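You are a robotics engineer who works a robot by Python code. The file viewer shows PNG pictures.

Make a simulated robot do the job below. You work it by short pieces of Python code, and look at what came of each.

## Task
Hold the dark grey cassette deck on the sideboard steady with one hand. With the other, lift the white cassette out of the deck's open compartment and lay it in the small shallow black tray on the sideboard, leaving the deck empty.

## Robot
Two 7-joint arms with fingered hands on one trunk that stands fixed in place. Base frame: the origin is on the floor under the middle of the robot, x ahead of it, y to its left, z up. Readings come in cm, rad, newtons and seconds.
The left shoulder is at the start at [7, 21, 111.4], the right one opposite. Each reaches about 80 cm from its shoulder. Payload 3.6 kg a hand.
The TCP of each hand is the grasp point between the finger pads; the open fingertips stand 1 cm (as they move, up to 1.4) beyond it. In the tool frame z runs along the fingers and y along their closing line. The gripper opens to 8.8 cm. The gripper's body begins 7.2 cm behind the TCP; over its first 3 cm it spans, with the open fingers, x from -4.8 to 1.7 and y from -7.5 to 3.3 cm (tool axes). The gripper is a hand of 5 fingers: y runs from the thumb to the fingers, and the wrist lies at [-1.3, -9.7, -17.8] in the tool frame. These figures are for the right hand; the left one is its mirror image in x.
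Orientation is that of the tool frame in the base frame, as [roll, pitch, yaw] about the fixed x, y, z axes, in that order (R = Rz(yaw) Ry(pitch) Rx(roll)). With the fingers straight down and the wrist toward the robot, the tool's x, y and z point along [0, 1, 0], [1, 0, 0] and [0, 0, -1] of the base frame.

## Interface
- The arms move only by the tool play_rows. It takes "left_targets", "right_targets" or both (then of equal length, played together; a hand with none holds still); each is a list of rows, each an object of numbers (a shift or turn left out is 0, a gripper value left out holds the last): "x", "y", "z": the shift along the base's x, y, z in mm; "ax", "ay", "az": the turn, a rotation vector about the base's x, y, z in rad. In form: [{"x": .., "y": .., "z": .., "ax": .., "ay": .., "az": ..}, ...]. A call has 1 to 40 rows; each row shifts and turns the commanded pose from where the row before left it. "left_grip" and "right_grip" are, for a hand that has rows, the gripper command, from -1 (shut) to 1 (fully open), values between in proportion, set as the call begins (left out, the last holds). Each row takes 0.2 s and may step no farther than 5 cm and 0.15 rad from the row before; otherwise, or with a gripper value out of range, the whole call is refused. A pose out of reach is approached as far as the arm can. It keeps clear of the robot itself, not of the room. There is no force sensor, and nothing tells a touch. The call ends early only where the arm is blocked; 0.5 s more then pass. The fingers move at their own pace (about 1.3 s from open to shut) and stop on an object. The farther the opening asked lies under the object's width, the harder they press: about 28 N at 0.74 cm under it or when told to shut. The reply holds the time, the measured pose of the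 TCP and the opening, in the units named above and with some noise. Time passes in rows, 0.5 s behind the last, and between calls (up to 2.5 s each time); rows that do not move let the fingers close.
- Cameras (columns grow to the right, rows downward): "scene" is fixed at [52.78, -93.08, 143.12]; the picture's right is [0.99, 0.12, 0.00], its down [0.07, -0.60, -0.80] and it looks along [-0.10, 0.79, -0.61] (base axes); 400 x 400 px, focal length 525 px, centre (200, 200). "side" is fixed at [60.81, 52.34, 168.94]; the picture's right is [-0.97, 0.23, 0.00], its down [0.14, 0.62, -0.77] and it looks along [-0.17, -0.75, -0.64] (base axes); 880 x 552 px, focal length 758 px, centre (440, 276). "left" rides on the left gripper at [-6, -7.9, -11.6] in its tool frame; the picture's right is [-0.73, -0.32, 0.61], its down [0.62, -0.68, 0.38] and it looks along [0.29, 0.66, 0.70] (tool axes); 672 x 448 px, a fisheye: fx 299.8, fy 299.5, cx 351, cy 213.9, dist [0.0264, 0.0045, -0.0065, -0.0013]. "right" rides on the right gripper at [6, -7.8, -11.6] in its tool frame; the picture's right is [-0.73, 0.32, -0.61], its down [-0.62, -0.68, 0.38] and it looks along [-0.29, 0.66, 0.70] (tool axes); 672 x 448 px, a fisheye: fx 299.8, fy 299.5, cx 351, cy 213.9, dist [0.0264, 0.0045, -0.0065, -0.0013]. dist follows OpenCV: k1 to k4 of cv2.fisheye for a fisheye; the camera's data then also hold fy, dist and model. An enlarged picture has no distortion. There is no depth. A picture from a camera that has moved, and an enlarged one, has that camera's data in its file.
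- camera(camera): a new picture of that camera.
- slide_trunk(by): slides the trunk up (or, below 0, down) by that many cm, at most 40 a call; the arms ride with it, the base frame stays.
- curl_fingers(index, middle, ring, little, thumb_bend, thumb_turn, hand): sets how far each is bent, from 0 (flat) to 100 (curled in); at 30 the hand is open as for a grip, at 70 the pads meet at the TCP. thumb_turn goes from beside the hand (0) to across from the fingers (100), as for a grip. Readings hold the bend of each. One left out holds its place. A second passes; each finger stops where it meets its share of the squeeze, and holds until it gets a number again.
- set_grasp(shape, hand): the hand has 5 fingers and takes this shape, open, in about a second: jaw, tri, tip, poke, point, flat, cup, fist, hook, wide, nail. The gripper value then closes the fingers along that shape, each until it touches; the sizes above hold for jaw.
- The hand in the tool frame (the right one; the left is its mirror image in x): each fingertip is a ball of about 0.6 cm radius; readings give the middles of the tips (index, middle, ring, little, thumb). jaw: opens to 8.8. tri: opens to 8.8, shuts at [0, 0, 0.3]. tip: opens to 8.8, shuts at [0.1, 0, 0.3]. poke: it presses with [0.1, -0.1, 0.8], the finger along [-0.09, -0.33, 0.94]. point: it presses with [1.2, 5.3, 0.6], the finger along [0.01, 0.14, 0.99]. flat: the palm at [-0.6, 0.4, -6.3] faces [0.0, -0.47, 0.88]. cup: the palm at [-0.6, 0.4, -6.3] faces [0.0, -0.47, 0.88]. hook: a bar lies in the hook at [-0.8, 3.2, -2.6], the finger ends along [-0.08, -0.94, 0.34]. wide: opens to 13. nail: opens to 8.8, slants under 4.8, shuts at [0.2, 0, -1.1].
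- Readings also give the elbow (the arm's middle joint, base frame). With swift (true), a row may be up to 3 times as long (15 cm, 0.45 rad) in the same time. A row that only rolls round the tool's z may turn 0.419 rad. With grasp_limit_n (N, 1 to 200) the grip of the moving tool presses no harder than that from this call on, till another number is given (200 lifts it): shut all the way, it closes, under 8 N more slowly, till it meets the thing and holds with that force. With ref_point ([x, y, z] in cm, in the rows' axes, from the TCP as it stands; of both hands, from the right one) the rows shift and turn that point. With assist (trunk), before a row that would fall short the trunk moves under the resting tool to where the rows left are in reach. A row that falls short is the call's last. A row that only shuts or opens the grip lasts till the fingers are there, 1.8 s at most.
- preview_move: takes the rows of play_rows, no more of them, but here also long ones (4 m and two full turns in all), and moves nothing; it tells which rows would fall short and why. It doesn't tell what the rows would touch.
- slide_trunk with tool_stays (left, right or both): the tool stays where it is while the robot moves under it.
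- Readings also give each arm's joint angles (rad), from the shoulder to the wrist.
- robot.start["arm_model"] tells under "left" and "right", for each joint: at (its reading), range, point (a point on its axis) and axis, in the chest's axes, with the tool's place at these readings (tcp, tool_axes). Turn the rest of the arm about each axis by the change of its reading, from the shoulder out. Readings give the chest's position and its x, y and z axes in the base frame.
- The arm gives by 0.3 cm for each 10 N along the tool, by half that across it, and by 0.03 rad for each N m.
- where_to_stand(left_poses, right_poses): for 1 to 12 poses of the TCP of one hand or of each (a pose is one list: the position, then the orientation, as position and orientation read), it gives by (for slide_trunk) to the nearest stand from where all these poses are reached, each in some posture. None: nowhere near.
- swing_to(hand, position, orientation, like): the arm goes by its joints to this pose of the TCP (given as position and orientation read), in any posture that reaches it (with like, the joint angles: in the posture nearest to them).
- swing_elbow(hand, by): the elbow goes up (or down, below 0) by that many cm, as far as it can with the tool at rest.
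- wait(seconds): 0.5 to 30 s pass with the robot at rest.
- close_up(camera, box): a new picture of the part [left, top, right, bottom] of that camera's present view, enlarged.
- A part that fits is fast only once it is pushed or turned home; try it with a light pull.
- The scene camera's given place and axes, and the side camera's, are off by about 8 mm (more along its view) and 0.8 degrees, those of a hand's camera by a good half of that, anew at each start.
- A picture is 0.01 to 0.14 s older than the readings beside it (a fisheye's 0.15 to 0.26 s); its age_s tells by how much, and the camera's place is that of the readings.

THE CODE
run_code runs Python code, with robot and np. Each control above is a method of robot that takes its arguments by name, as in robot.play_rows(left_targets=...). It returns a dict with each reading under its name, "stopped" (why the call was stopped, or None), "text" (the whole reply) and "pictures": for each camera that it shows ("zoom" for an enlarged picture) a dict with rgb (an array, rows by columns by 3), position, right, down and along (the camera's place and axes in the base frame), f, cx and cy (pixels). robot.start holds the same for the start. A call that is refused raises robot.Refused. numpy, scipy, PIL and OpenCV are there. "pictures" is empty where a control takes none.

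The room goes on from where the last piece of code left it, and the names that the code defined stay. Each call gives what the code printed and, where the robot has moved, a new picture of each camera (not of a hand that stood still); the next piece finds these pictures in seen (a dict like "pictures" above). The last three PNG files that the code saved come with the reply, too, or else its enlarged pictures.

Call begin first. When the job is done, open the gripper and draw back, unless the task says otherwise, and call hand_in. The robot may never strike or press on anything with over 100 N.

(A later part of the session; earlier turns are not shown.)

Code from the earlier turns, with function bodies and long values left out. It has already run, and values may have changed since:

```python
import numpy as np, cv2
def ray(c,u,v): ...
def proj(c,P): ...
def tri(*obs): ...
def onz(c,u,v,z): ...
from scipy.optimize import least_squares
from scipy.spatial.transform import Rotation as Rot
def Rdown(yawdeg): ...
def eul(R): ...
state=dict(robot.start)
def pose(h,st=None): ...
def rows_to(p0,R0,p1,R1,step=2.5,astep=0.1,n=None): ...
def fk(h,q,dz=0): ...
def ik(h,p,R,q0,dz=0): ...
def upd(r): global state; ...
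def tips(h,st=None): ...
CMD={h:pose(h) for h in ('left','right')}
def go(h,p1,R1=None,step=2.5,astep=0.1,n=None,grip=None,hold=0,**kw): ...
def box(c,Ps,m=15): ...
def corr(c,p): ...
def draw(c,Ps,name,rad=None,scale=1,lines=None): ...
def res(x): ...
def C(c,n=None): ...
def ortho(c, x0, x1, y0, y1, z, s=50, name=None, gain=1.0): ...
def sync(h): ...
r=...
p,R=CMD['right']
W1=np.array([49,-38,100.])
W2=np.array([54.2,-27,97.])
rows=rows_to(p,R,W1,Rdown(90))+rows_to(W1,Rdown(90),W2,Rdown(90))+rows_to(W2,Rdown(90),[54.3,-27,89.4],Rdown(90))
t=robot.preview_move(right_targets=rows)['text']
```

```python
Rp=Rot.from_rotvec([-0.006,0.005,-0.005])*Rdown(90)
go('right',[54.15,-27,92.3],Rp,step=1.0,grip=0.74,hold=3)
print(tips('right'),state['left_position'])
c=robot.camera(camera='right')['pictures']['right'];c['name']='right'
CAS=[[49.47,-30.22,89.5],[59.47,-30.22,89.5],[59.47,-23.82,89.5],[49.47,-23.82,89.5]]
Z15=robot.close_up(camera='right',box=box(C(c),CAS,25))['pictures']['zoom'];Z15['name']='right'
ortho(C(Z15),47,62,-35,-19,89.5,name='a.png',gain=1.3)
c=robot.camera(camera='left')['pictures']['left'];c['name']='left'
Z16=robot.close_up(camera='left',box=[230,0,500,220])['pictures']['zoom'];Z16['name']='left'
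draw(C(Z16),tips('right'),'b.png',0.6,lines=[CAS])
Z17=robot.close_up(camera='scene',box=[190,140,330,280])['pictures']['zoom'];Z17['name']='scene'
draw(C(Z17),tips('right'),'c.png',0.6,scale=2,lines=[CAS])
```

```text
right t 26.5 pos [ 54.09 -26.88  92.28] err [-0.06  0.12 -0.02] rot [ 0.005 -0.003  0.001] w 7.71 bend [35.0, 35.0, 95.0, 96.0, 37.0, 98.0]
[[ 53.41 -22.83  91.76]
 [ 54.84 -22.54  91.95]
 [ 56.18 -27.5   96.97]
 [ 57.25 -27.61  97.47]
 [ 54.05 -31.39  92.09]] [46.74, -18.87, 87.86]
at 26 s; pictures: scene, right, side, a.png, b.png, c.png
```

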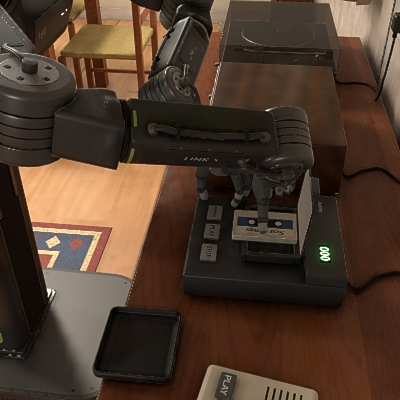

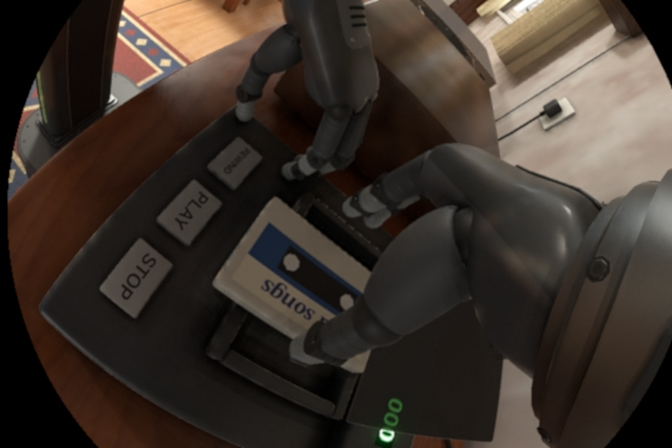

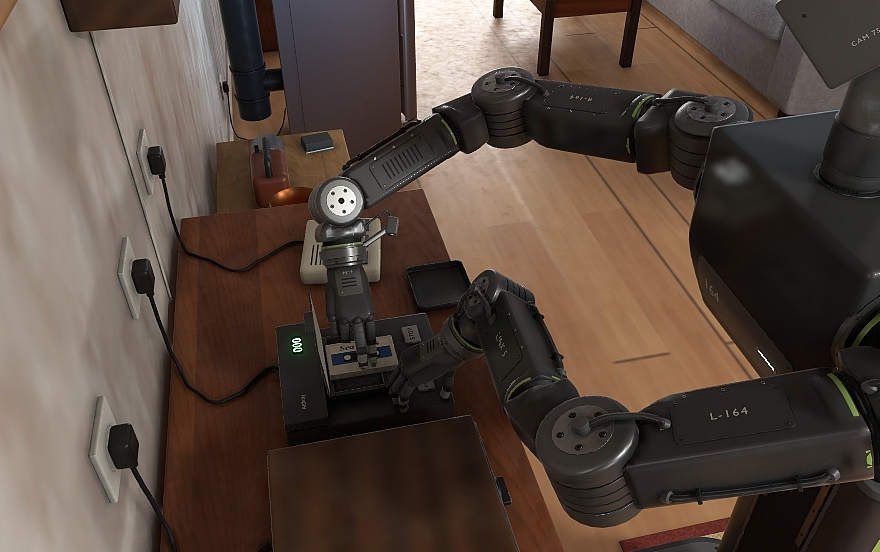

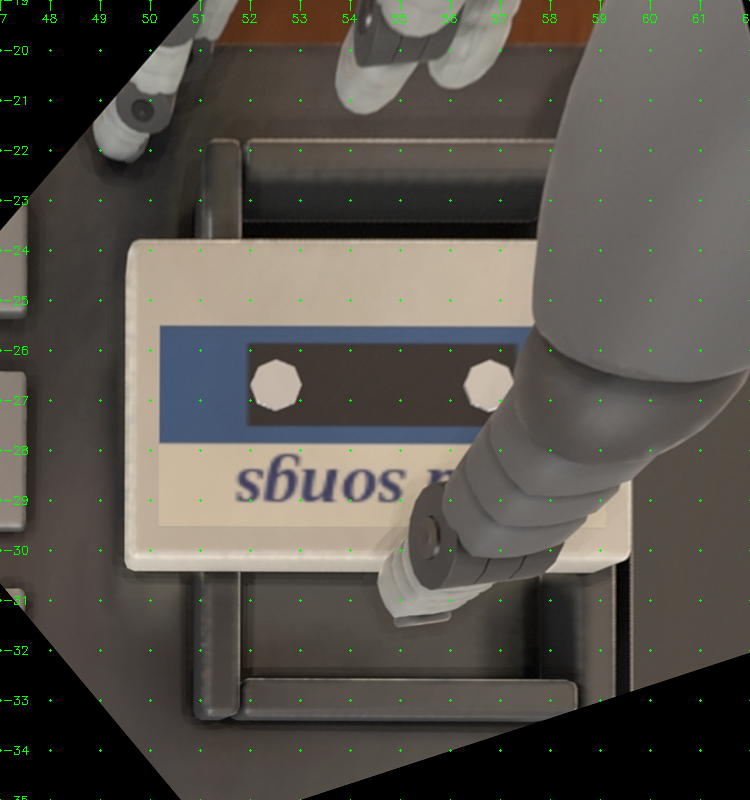

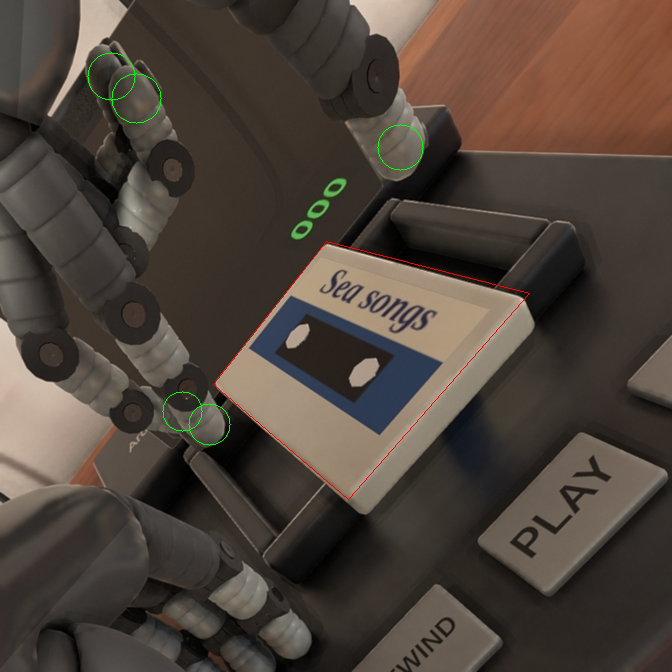

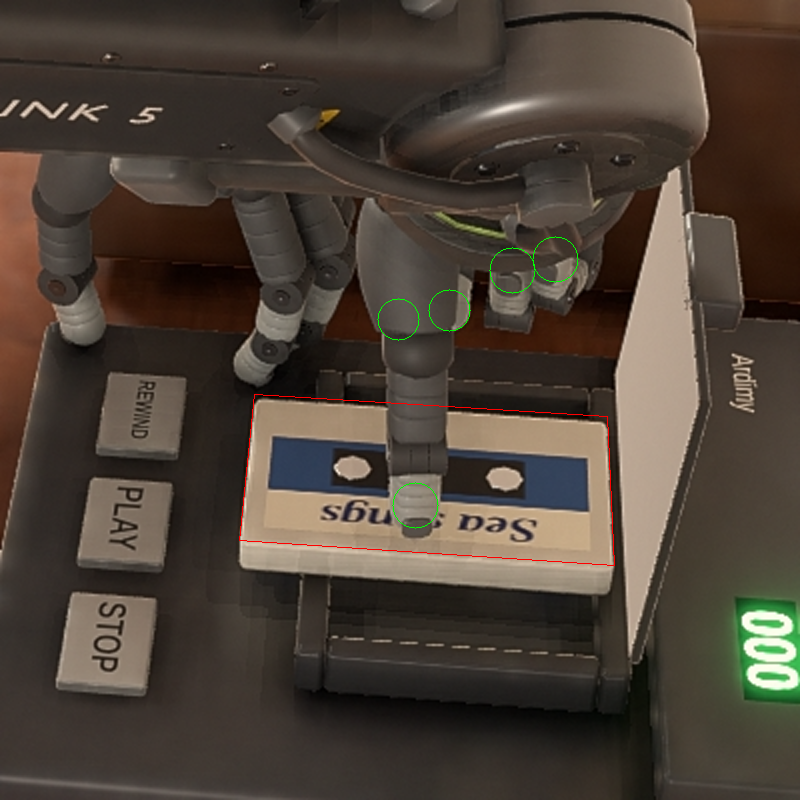

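```python
go('right',[54.5,-27.1,90.5],step=0.6,hold=1)
go('right',[54.5,-27.1,89.38],step=0.4,hold=2)
print(tips('right'),state['left_position'])
Z18=robot.close_up(camera='left',box=[230,0,500,220])['pictures']['zoom'];Z18['name']='left'
draw(C(Z18),tips('right'),'a.png',0.6,lines=[CAS])
e=np.array(state['right_position'])-CMD['right'][0]
if np.abs(e).max()<0.25:
    r=upd(robot.play_rows(right_targets=[dict(x=0)],right_grip=-1,grasp_limit_n=10))
    r=upd(robot.wait(seconds=0.5))
    print(r['text']);print(tips('right'))
    Z19=robot.close_up(camera='left',box=[230,0,500,220])['pictures']['zoom'];Z19['name']='left'
    draw(C(Z19),tips('right'),'b.png',0.6,lines=[CAS])
```

```text
right t 27.9 pos [ 54.42 -27.02  90.53] err [-0.08  0.08  0.03] rot [ 0.005 -0.003  0.001] w 7.71 bend [35.0, 35.0, 95.0, 96.0, 37.0, 98.0]
right t 29.0 pos [ 54.47 -26.98  89.44] err [-0.03  0.12  0.06] rot [ 0.005 -0.001  0.001] w 7.71 bend [35.0, 35.0, 95.0, 96.0, 37.0, 98.0]
[[ 53.79 -22.93  88.92]
 [ 55.22 -22.64  89.1 ]
 [ 56.57 -27.6   94.12]
 [ 57.64 -27.71  94.63]
 [ 54.43 -31.49  89.25]] [46.79, -18.89, 87.81]
time: 30.8
left_position: [46.83, -18.9, 87.89]
left_orientation: [3.14, 0.0, 1.393]
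left_grip_width: 4.38
left_shape: jaw
left_bend: [50.0, 51.0, 50.0, 50.0, 50.0, 100.0]
left_fingertips: [[-0.49, 2.81, 0.36], [0.86, 2.66, 0.29], [2.29, 2.82, -0.02], [3.56, 3.0, -1.02], [0.06, -2.82, 0.3]]
left_joint angles: [1.216, -0.169, -1.728, 1.422, 0.56, -1.4, 1.573]
left_elbow: [34.46, 13.09, 111.01]
right_position: [54.5, -26.96, 89.42]
right_orientation: [3.14, -0.004, 3.138]
right_grip_width: 6.4
right_shape: tri
right_bend: [36.0, 41.0, 100.0, 100.0, 46.0, 99.0]
right_fingertips: [[0.74, 4.0, 0.55], [-0.63, 3.85, 0.36], [-2.14, -0.7, -5.17], [-3.05, -0.64, -5.7], [0.14, -3.44, 0.28]]
right_joint angles: [1.295, 0.944, -1.59, 1.307, 2.142, -1.11, -1.443]
right_elbow: [26.66, -44.09, 116.18]
trunk travel left (down, up): [-75.5, 18.5]
chest position: [2.51, -0.22, 122.1]
chest axes: [[0.9998, 0.0001, -0.0203], [0.0, 1.0, 0.0013], [0.0203, -0.0013, 0.9998]]
[[ 53.77 -22.96  88.88]
 [ 55.14 -23.11  89.06]
 [ 56.66 -27.68  94.58]
 [ 57.57 -27.62  95.11]
 [ 54.35 -30.4   89.14]]
at 31 s; pictures: scene, right, side, a.png, b.png
```

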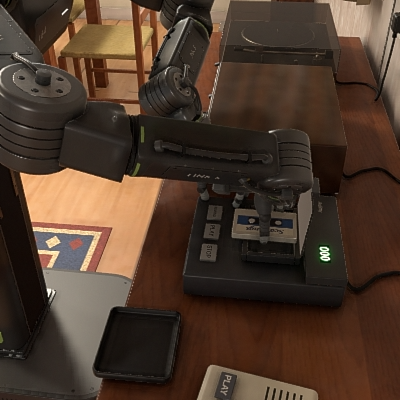

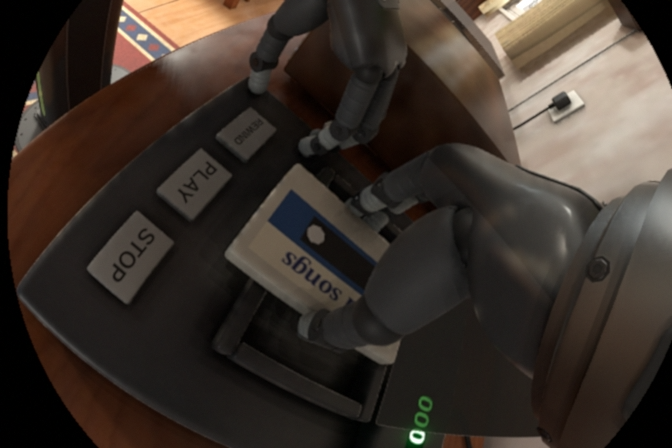

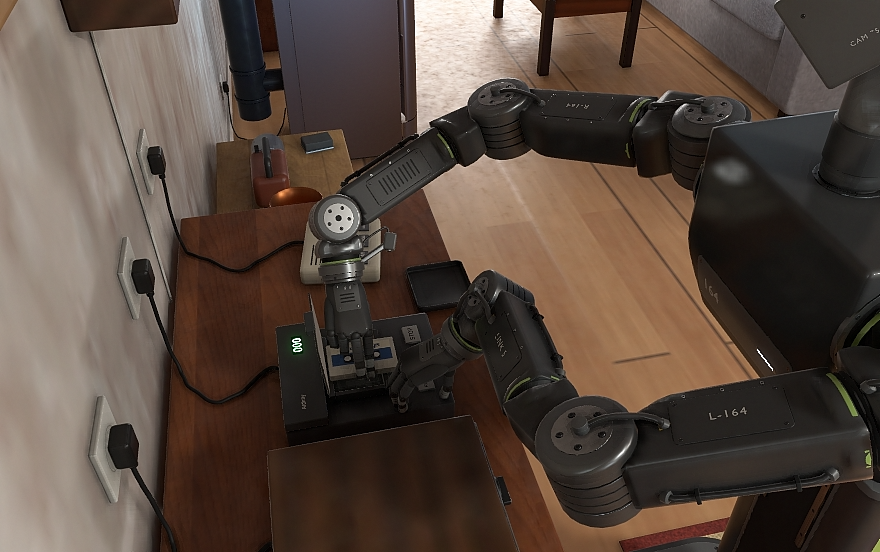

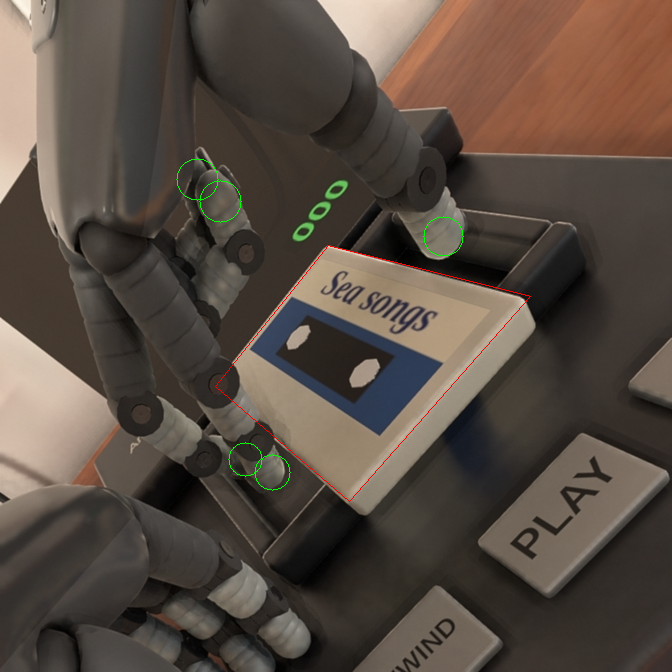

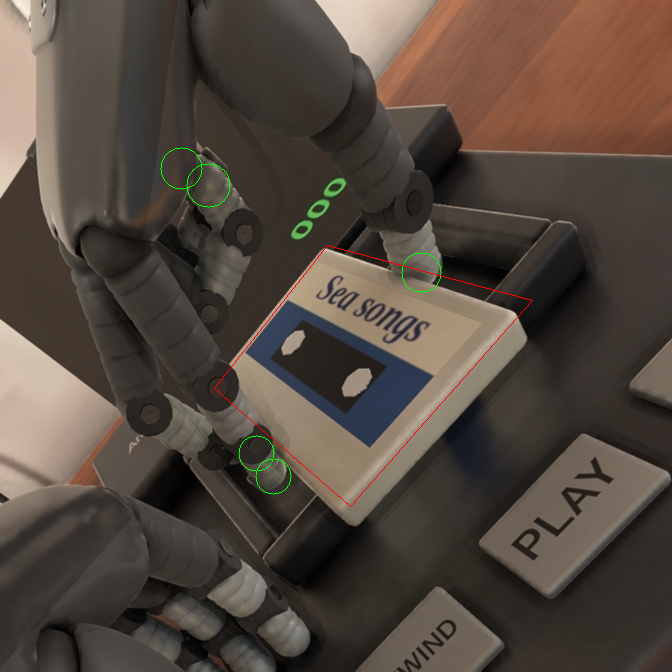

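```python
go('right',[54.4,-27.1,90.6],step=0.4)
go('right',[54.0,-27.3,92.6],step=0.6,hold=2)
print(state['right_fingertips'],state['left_position'])
Z20=robot.close_up(camera='scene',box=[190,140,330,280])['pictures']['zoom'];Z20['name']='scene'
Z21=robot.close_up(camera='right',box=[210,150,420,380])['pictures']['zoom'];Z21['name']='right'
Z22=robot.close_up(camera='left',box=[280,0,500,200])['pictures']['zoom'];Z22['name']='left'
PZ21=pose('right')
```

```text
right t 32.3 pos [ 54.45 -26.97  90.51] err [ 0.05  0.13 -0.09] rot [ 0.005 -0.003  0.001] w 6.4 bend [36.0, 41.0, 100.0, 100.0, 46.0, 99.0]
right t 33.7 pos [ 53.96 -27.2   92.64] err [-0.04  0.1   0.04] rot [ 0.005 -0.003  0.001] w 6.4 bend [36.0, 41.0, 100.0, 100.0, 46.0, 99.0]
[[0.74, 4.0, 0.55], [-0.63, 3.85, 0.36], [-2.16, -0.54, -5.43], [-3.07, -0.52, -5.91], [0.01, -3.41, 0.3]] [46.76, -18.88, 87.86]
at 34 s; pictures: scene, right, side, 061_zoom.png, 062_zoom.png, 063_zoom.png
```

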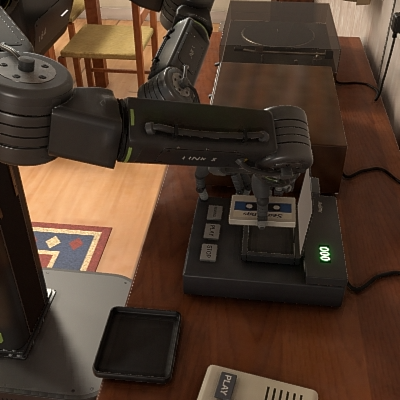

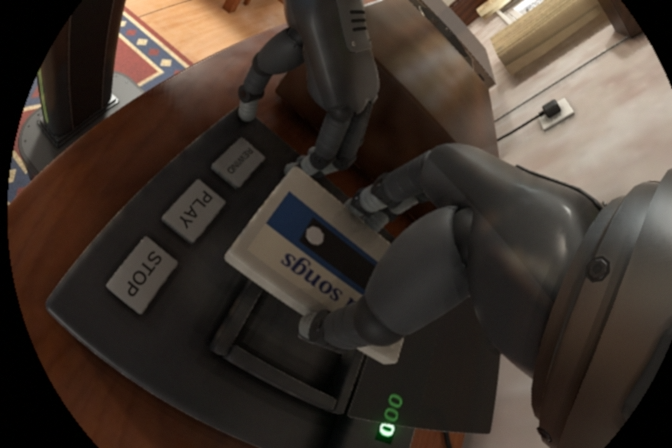

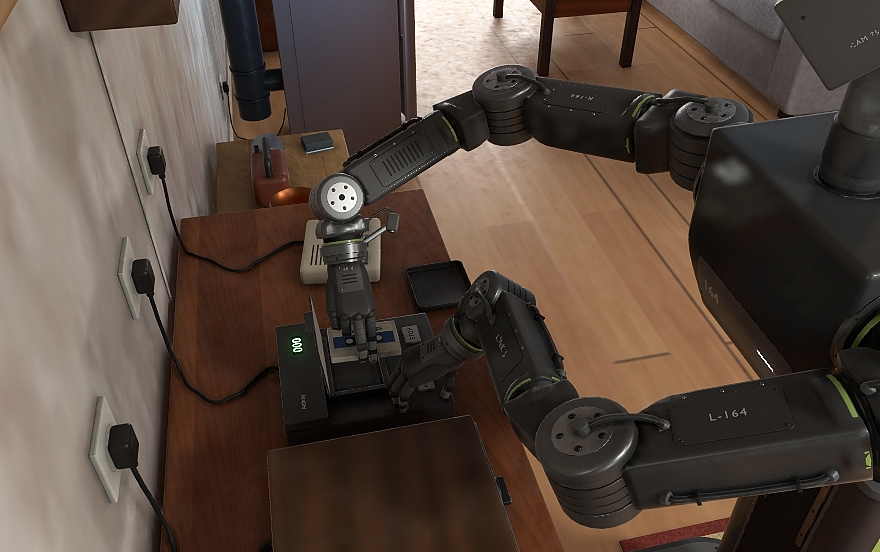

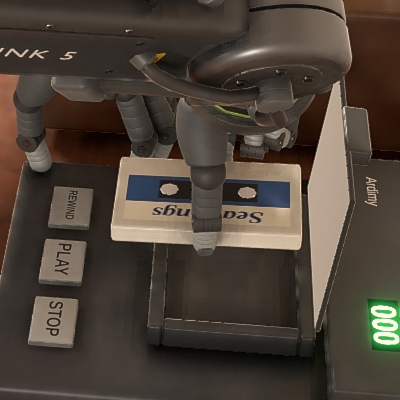

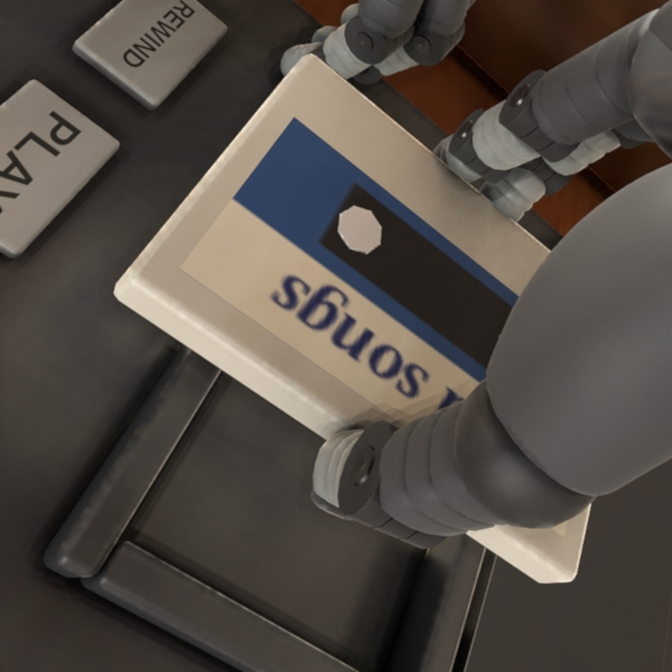

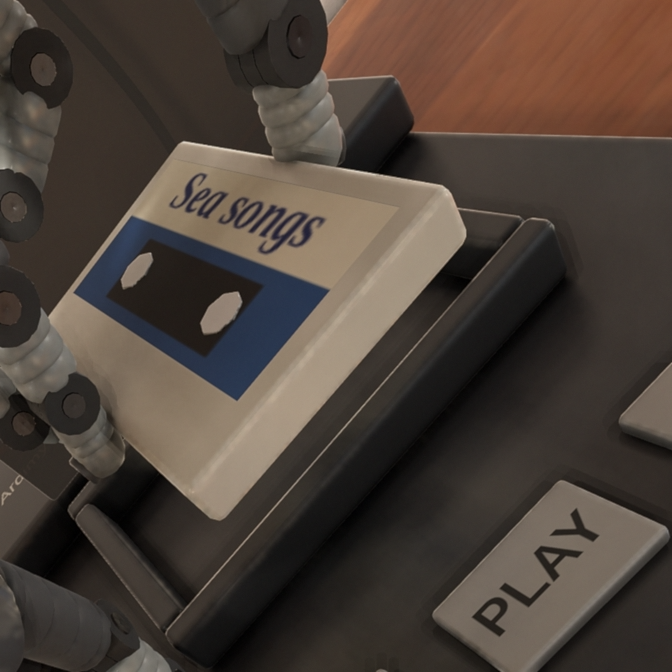

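```python
# label points in the cassette's frame (long axis, short axis; origin at the middle of the top face)
# from the top-down picture of it at rest: centre (54.55,-26.98)
mod={'b-+':(-4.38,1.47),'b--':(-4.38,-0.88),'b++':(4.38,1.47),'b+-':(4.38,-0.88),'h-':(-2.13,0.28),'h+':(2.13,0.28)}
obs={'b-+':[(Z21,294,117),(Z22,237,400),(Z20,129,174)],'b--':[(Z21,233,197),(Z22,329,289),(Z20,125,200)],
'h-':[(Z21,360,230),(Z22,222,313),(Z20,169.5,189)],'h+':[(Z22,137,269),(Z20,247.5,192)],'b++':[(Z22,76,293),(Z20,291,181)],'b+-':[(Z22,133,216),(Z20,290,207)]}
for k,v in obs.items(): print(k,tri(*[(C(c),u,w) for c,u,w in v]))
def fitcas(obs,x0):
    def f(x):
        R=Rot.from_rotvec(x[3:6]);r=[]
        for k,v in obs.items():
            P=x[:3]+R.apply([*mod[k],0])
            for c,u,w in v:
                o,d=ray(C(c),u,w);r+=list(np.cross(d,P-o))
        return r
    s=least_squares(f,x0);return s.x,np.abs(s.fun).max()
x,e=fitcas(obs,np.r_[54,-27,92.7,0,0,0]);print(x.round(3),e)
p,R=PZ21
cas_t=R.inv().apply(x[:3]-p);cas_R=R.inv()*Rot.from_rotvec(x[3:])
print(cas_t,np.degrees(x[3:]))
def outline(pc,Rc,dz=0): return [pc+Rc.apply([a,b,dz]) for a,b in((-5,-3.2),(5,-3.2),(5,3.2),(-5,3.2))]
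Rc=Rot.from_rotvec(x[3:]);Ls=[outline(x[:3],Rc),outline(x[:3],Rc,-1.2)]
draw(C(Z21),[],'a.png',lines=Ls);draw(C(Z20),[],'b.png',lines=Ls,scale=2)
```

```text
b-+ (array([ 49.7 , -25.59,  92.5 ]), [0.18, 0.11, 0.09])
b-- (array([ 49.63, -27.93,  92.53]), [0.2, 0.11, 0.1])
h- (array([ 51.97, -26.86,  92.62]), [0.19, 0.12, 0.09])
h+ (array([ 56.05, -26.99,  92.79]), [0.03, 0.03])
b++ (array([ 58.39, -25.83,  92.8 ]), [0.06, 0.06])
b+- (array([ 58.28, -28.16,  92.84]), [0.05, 0.05])
[ 5.4012e+01 -2.7185e+01  9.2686e+01 -1.7000e-02 -3.3000e-02 -2.8000e-02] 0.20616254125561406
[-0.05176555  0.01476116 -0.04570438] [-0.95106621 -1.86345058 -1.62355246]
at 34 s; pictures: a.png, b.png
```

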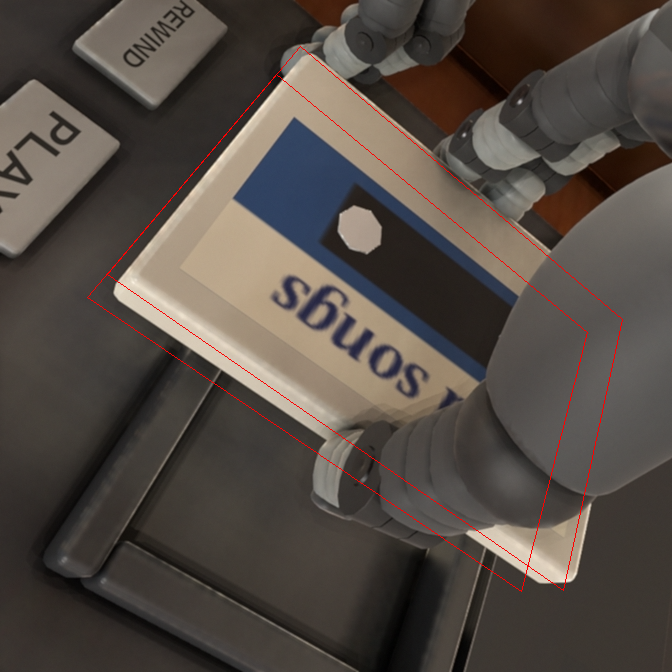

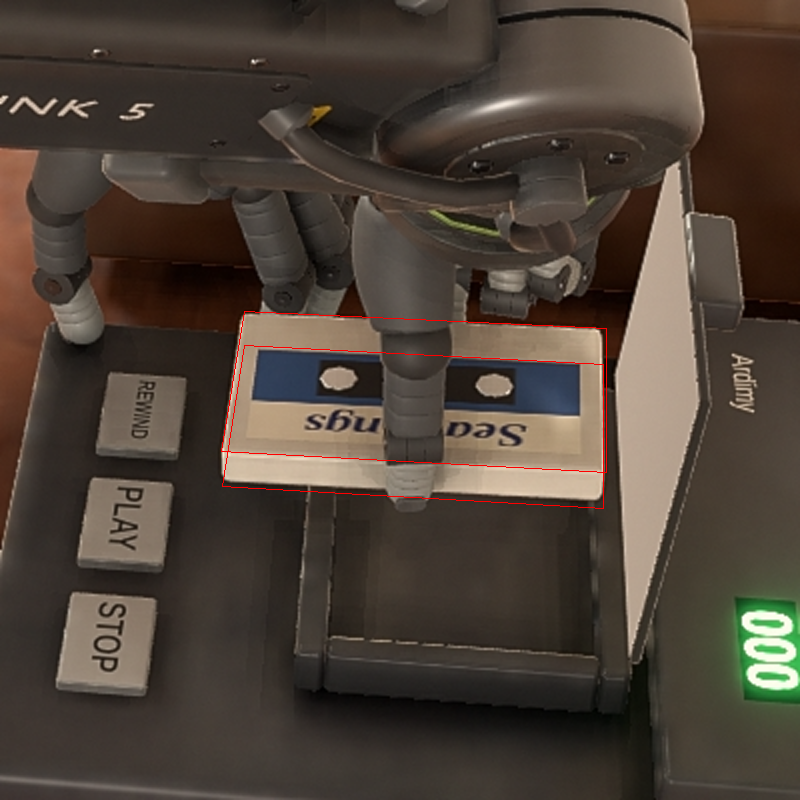

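```python
Rt=Rot.from_euler('z',1.6,degrees=True)*Rdown(0)
p,R=CMD['right']
W1=np.array([51,-35,95.]);W2=np.array([38,-47.1,92.])
rows=rows_to(p,R,W1,R,1.5)+rows_to(W1,R,W2,Rt,1.5,0.08)+rows_to(W2,Rt,[38,-47.1,84.2],Rt)
t=robot.preview_move(right_targets=rows)['text'];print(len(rows),t)
if t.startswith('every'):
    go('right',W1,step=1.2)
    go('right',W2,Rt,step=1.5,astep=0.08,hold=1)
    go('right',[38,-47.1,87.5],Rt,step=1.0,hold=3)
    print(state['text'])
```

```text
30 every row is in reach
right fingertips at the last pose, as now bent (base frame): [[42.0, -46.3, 83.7], [41.8, -47.7, 83.9], [37.5, -49.2, 89.6], [37.6, -50.2, 90.1], [34.6, -47.2, 83.9]]
right t 35.9 pos [ 50.95 -34.87  95.04] err [-0.05  0.13  0.04] rot [ 0.005 -0.003  0.001] w 6.4 bend [36.0, 41.0, 100.0, 100.0, 46.0, 99.0]
right t 41.5 pos [ 37.86 -47.06  92.03] err [-0.14  0.04  0.03] rot [-0.001  0.002  0.004] w 6.4 bend [36.0, 41.0, 100.0, 100.0, 46.0, 99.0]
right t 43.5 pos [ 37.95 -47.03  87.44] err [-0.05  0.07 -0.06] rot [-0.001  0.002  0.004] w 6.42 bend [37.0, 41.0, 100.0, 100.0, 45.0, 100.0]
time: 43.5
left_position: [46.84, -18.83, 87.79]
left_orientation: [3.138, 0.0, 1.393]
left_grip_width: 4.54
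left_shape: jaw
left_bend: [51.0, 49.0, 50.0, 50.0, 49.0, 100.0]
left_fingertips: [[-0.49, 2.66, 0.26], [0.91, 2.94, 0.33], [2.29, 2.82, -0.02], [3.56, 3.0, -1.02], [-0.03, -2.97, 0.35]]
left_joint angles: [1.229, -0.164, -1.714, 1.44, 0.572, -1.414, 1.569]
left_elbow: [35.0, 13.06, 110.74]
right_position: [37.95, -47.03, 87.44]
right_orientation: [-3.14, 0.001, 1.603]
right_grip_width: 6.42
right_shape: tri
right_bend: [37.0, 41.0, 100.0, 100.0, 45.0, 100.0]
right_fingertips: [[0.58, 3.92, 0.56], [-0.68, 3.68, 0.29], [-2.05, -0.38, -5.51], [-3.07, -0.52, -5.91], [-0.23, -3.43, 0.22]]
right_joint angles: [1.175, 1.817, -1.791, 2.014, 0.995, -0.36, 0.529]
right_elbow: [2.53, -51.33, 122.39]
right joints allow a turn about the tool's z of: [0.0, 0.0]
trunk travel left (down, up): [-74.6, 19.4]
chest position: [2.32, -0.16, 121.35]
chest axes: [[0.9998, 0.0, -0.0189], [0.0, 1.0, 0.0017], [0.0189, -0.0017, 0.9998]]
at 44 s; pictures: scene, right, side
```

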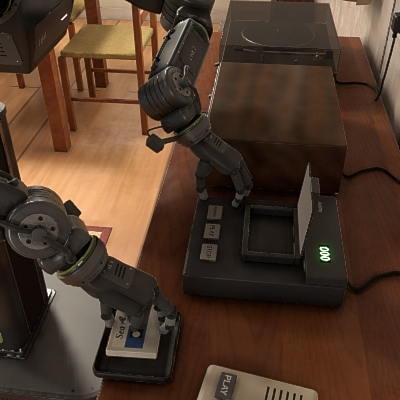

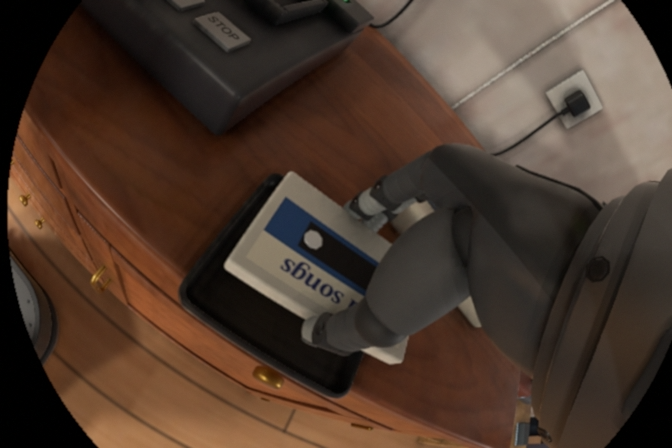

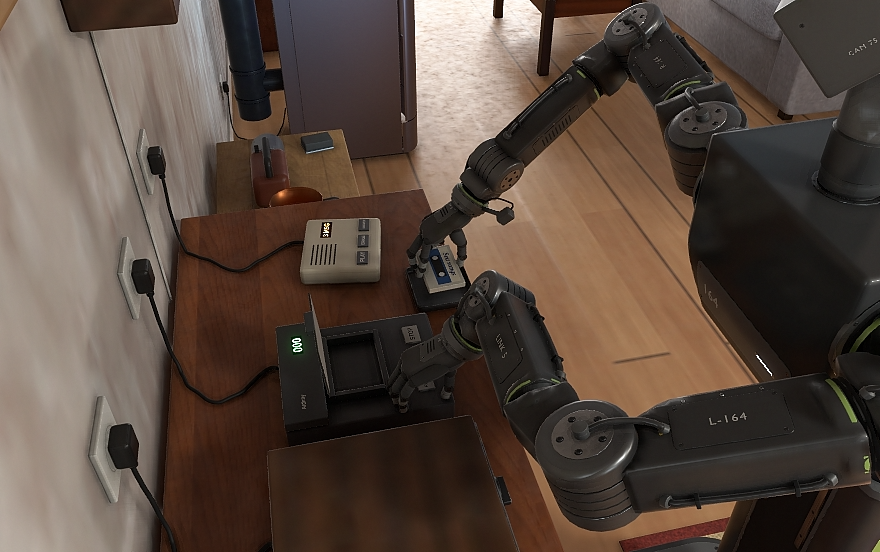

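```python
go('right',[38,-47.15,85.9],step=0.5,hold=3)
robot.wait(seconds=0.5)
Z23=robot.close_up(camera='scene',box=[85,295,190,400])['pictures']['zoom'];Z23['name']='scene'
Z24=robot.close_up(camera='side',box=[390,235,500,320])['pictures']['zoom'];Z24['name']='side'
Z25=robot.close_up(camera='right',box=[170,150,420,410])['pictures']['zoom'];Z25['name']='right'
p,R=pose('right');pc=p+R.apply(cas_t);Rc=R*cas_R
print(pc,np.degrees(Rc.as_rotvec()))
TI=[[33,-52.52,83.85],[42.9,-52.52,83.85],[42.9,-41.72,83.85],[33,-41.72,83.85]]
Ls=[outline(pc,Rc),TI]
draw(C(Z23),[],'a.png',lines=Ls,scale=2);draw(C(Z24),[],'b.png',lines=Ls);draw(C(Z25),[],'c.png',lines=Ls)
```

```text
right t 46.5 pos [ 38.02 -47.14  86.01] err [0.02 0.01 0.11] rot [0.001 0.002 0.004] w 6.41 bend [36.0, 42.0, 100.0, 100.0, 46.0, 99.0]
[ 38.03649446 -47.19130671  86.05562902] [ -2.28487567  -0.75779439 -89.56056998]
at 47 s; pictures: scene, right, side, a.png, b.png, c.png
```

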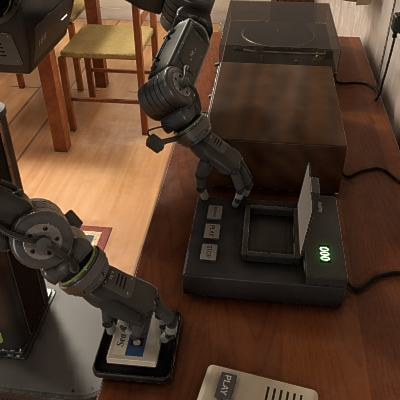

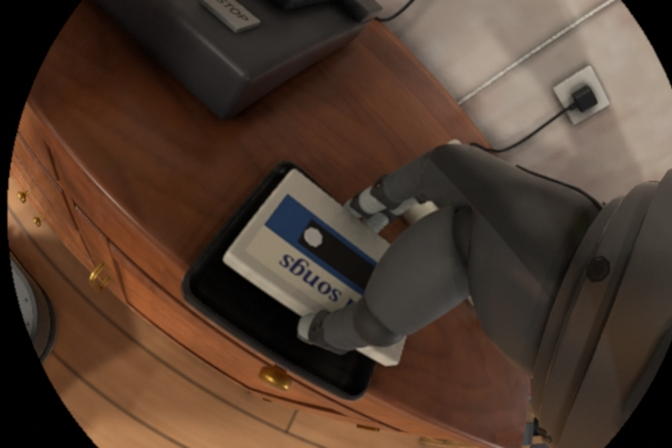

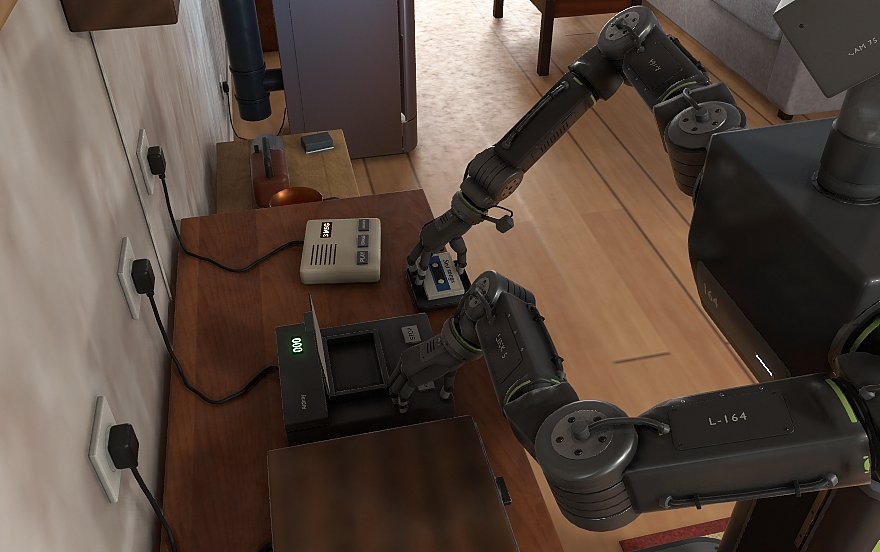

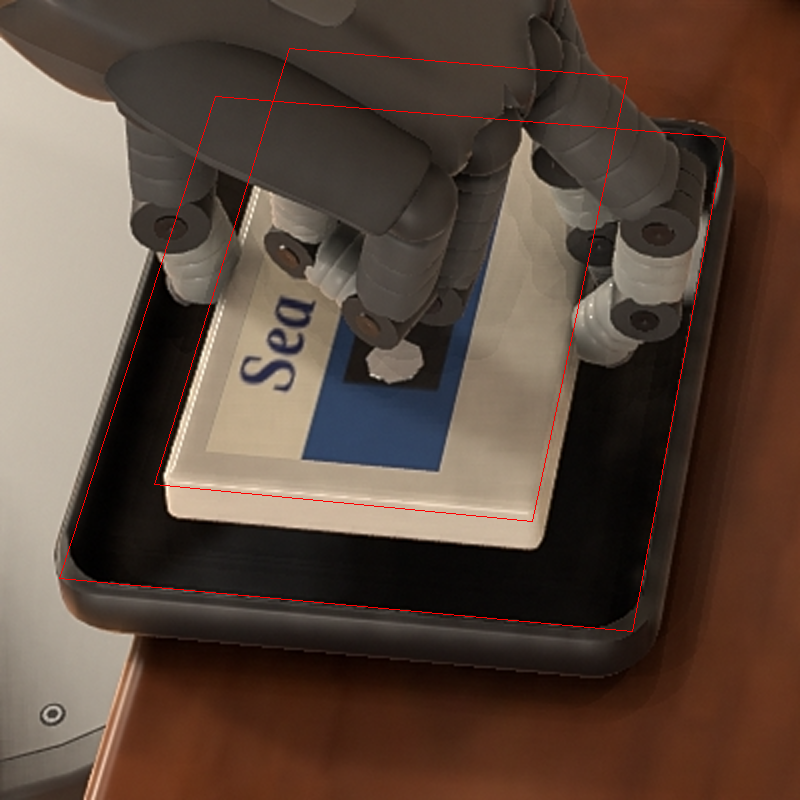

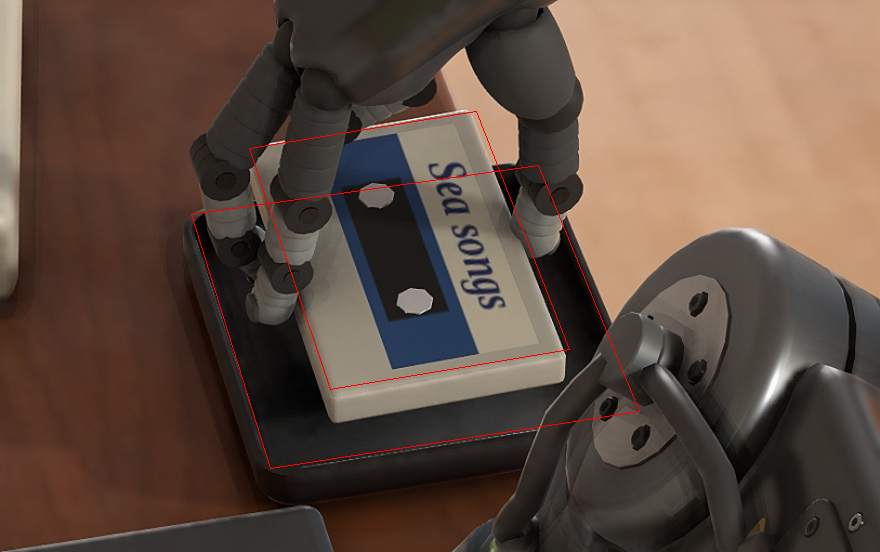

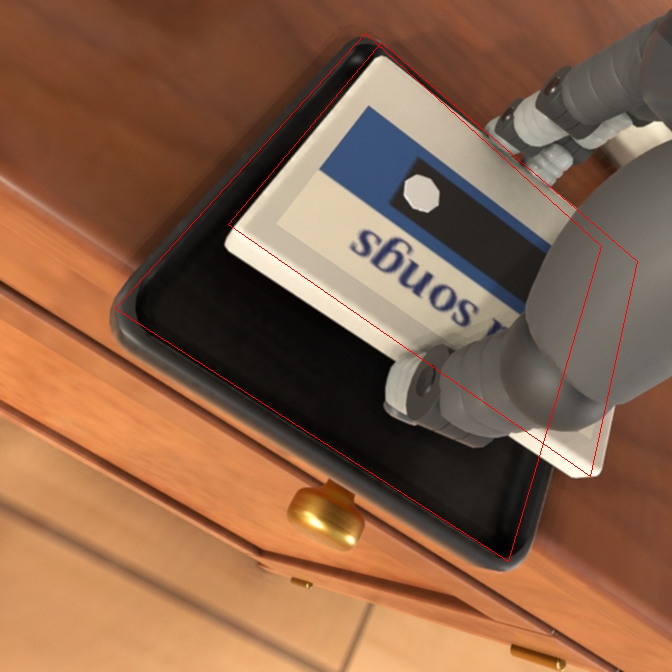

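```python
obs={'b-+':[(Z25,368,106),(Z24,393,369)],'b--':[(Z25,320,168),(Z24,479,353)],
'h-':[(Z25,421,193),(Z24,415,301)],'h+':[(Z24,376,195),(Z23,197.5,180.5)],'b++':[(Z23,219.5,235.5)],'b+-':[(Z24,397,133),(Z23,151,229.5)]}
x,e=fitcas(obs,np.r_[pc,Rc.as_rotvec()]);Rc=Rot.from_rotvec(x[3:])
err=(Rc*Rot.from_euler('z',90,degrees=True)).as_rotvec()
print(x[:3].round(2),np.degrees(err).round(2),e)
Rt2=Rot.from_rotvec(-np.clip(err,-.03,.03)*0.7)*Rt
xy=CMD['right'][0][:2]+np.clip(np.array([38.0,-47.13])-x[:2],-.25,.25);print(xy)
go('right',[*xy,85.2],Rt2,n=2,hold=1)
for z in (84.8,84.5,84.3,84.1,83.9):
    r=go('right',[*xy,z],n=1,hold=1);print('    ',r['right_fingertips'][:2],r['right_fingertips'][4])
    if r['right_position'][2]-z>0.16: break
Z26=robot.close_up(camera='scene',box=[85,295,190,400])['pictures']['zoom'];Z26['name']='scene'
Z27=robot.close_up(camera='side',box=[390,235,500,320])['pictures']['zoom'];Z27['name']='side'
Z28=robot.close_up(camera='right',box=[170,130,420,410])['pictures']['zoom'];Z28['name']='right'
```

```text
[ 38.04 -47.24  86.05] [-4.92  1.1   1.17] 0.09041446114943996
[ 37.96046917 -47.03787001]
right t 48.3 pos [ 37.89 -46.94  85.3 ] err [-0.07  0.1   0.1 ] rot [0.003 0.    0.001] w 6.41 bend [36.0, 41.0, 100.0, 100.0, 46.0, 99.0]
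right t 49.1 pos [ 37.98 -46.84  84.82] err [0.02 0.2  0.02] rot [ 0.003  0.    -0.001] w 6.41 bend [36.0, 41.0, 100.0, 100.0, 46.0, 99.0]
     [[0.72, 4.02, 0.5], [-0.81, 3.66, 0.33]] [0.02, -3.39, 0.27]
right t 49.8 pos [ 37.87 -46.96  84.5 ] err [-0.09  0.08  0.  ] rot [0.003 0.    0.001] w 6.41 bend [36.0, 41.0, 100.0, 100.0, 46.0, 99.0]
     [[0.72, 4.02, 0.5], [-0.81, 3.66, 0.33]] [0.02, -3.39, 0.27]
right t 50.6 pos [ 37.96 -47.02  84.38] err [-0.    0.02  0.08] rot [0.002 0.001 0.002] w 6.41 bend [36.0, 41.0, 100.0, 100.0, 46.0, 99.0]
     [[0.72, 4.02, 0.5], [-0.7, 3.75, 0.32]] [0.02, -3.39, 0.27]
right t 51.3 pos [ 37.93 -46.93  84.12] err [-0.03  0.11  0.02] rot [ 0.001 -0.002  0.002] w 6.41 bend [36.0, 41.0, 100.0, 100.0, 46.0, 99.0]
     [[0.59, 3.99, 0.53], [-0.7, 3.75, 0.32]] [0.02, -3.39, 0.27]
right t 51.8 pos [ 37.86 -46.91  84.08] err [-0.1   0.13  0.18] rot [ 0.001 -0.002  0.002] w 6.41 bend [36.0, 41.0, 100.0, 100.0, 46.0, 99.0]
     [[0.59, 3.99, 0.53], [-0.7, 3.75, 0.32]] [0.02, -3.39, 0.27]
at 52 s; pictures: scene, right, left, side, 082_zoom.png, 083_zoom.png, 084_zoom.png
```

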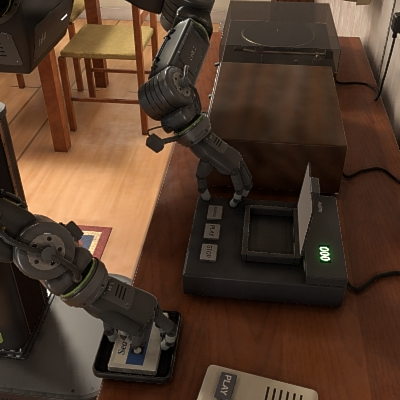

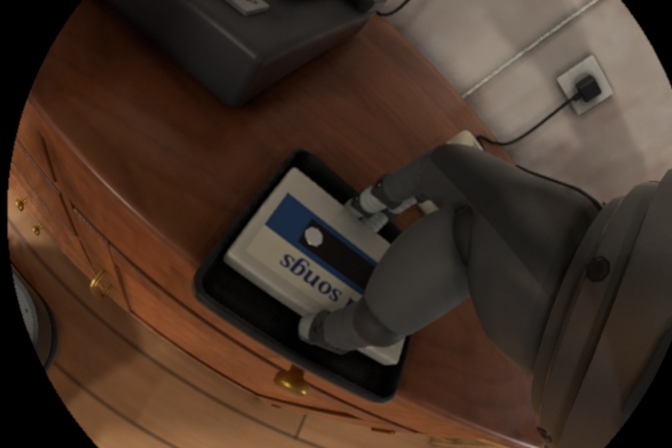

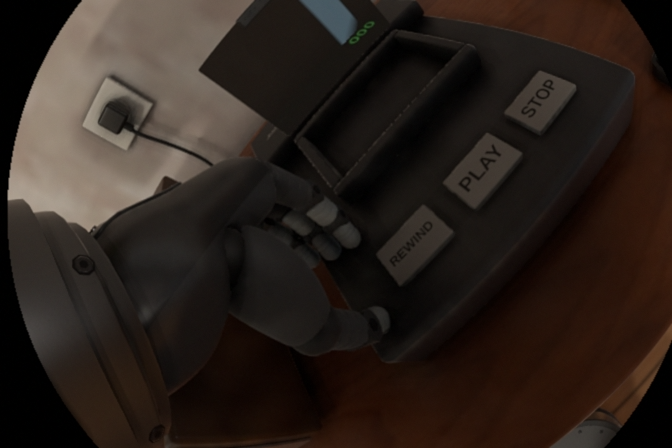

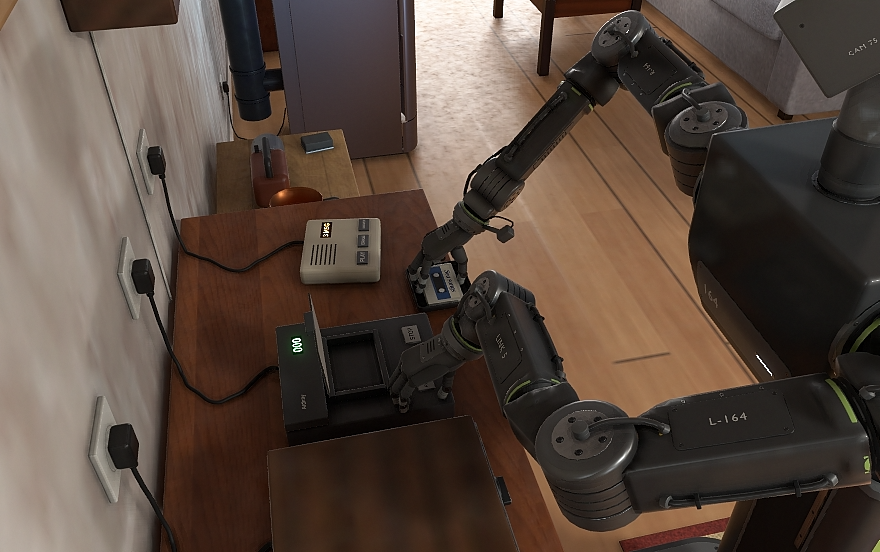

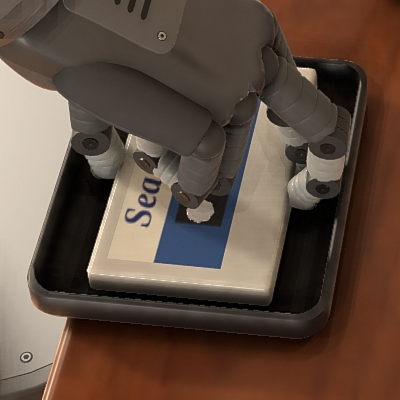

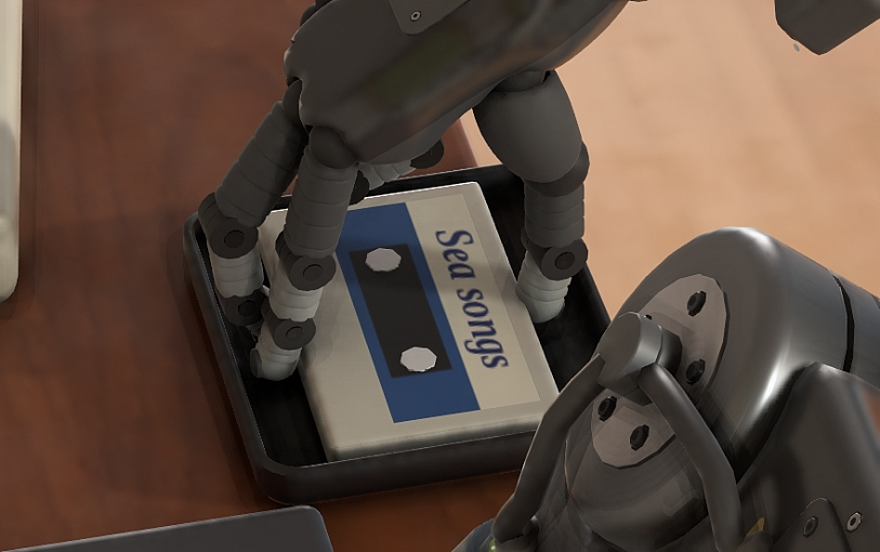

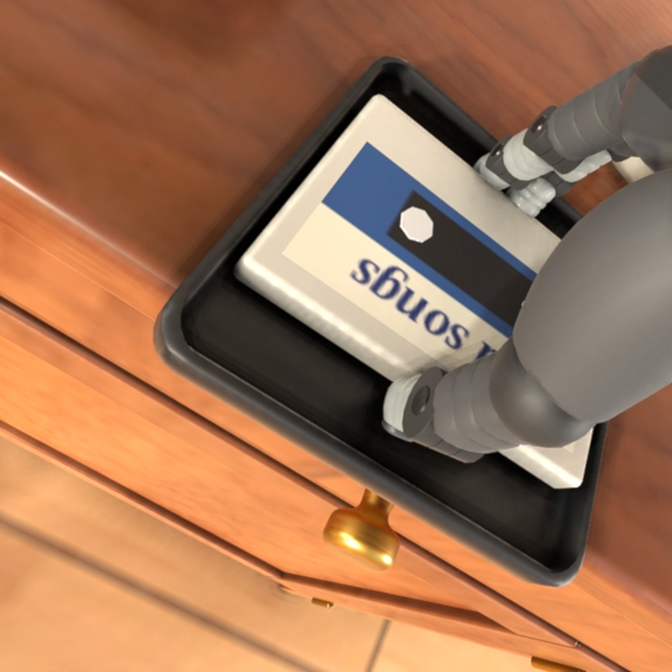

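```python
go('right',[*xy,84.08],n=1)
r=upd(robot.play_rows(right_targets=[dict(x=0)]*5,right_grip=0.63));print(r['right_grip_width'],r['right_fingertips'],r['right_position']);print(tips('right'))
Z29=robot.close_up(camera='side',box=[390,235,500,320])['pictures']['zoom'];Z29['name']='side'
Z30=robot.close_up(camera='right',box=[170,130,420,410])['pictures']['zoom'];Z30['name']='right'
```

```text
right t 52.4 pos [ 37.82 -47.04  84.07] err [-0.14 -0.   -0.01] rot [0.    0.    0.002] w 6.41 bend [36.0, 41.0, 100.0, 100.0, 46.0, 99.0]
7.05 [[0.59, 4.12, 0.5], [-0.69, 4.13, 0.43], [-2.05, -0.38, -5.51], [-3.07, -0.52, -5.91], [-0.01, -3.81, 0.32]] [37.84, -47.04, 84.12]
[[ 41.96 -46.38  83.69]
 [ 41.99 -47.66  83.73]
 [ 37.42 -49.22  89.58]
 [ 37.29 -50.25  89.95]
 [ 34.04 -47.1   83.75]]
at 54 s; pictures: scene, right, side, 088_zoom.png, 089_zoom.png
```

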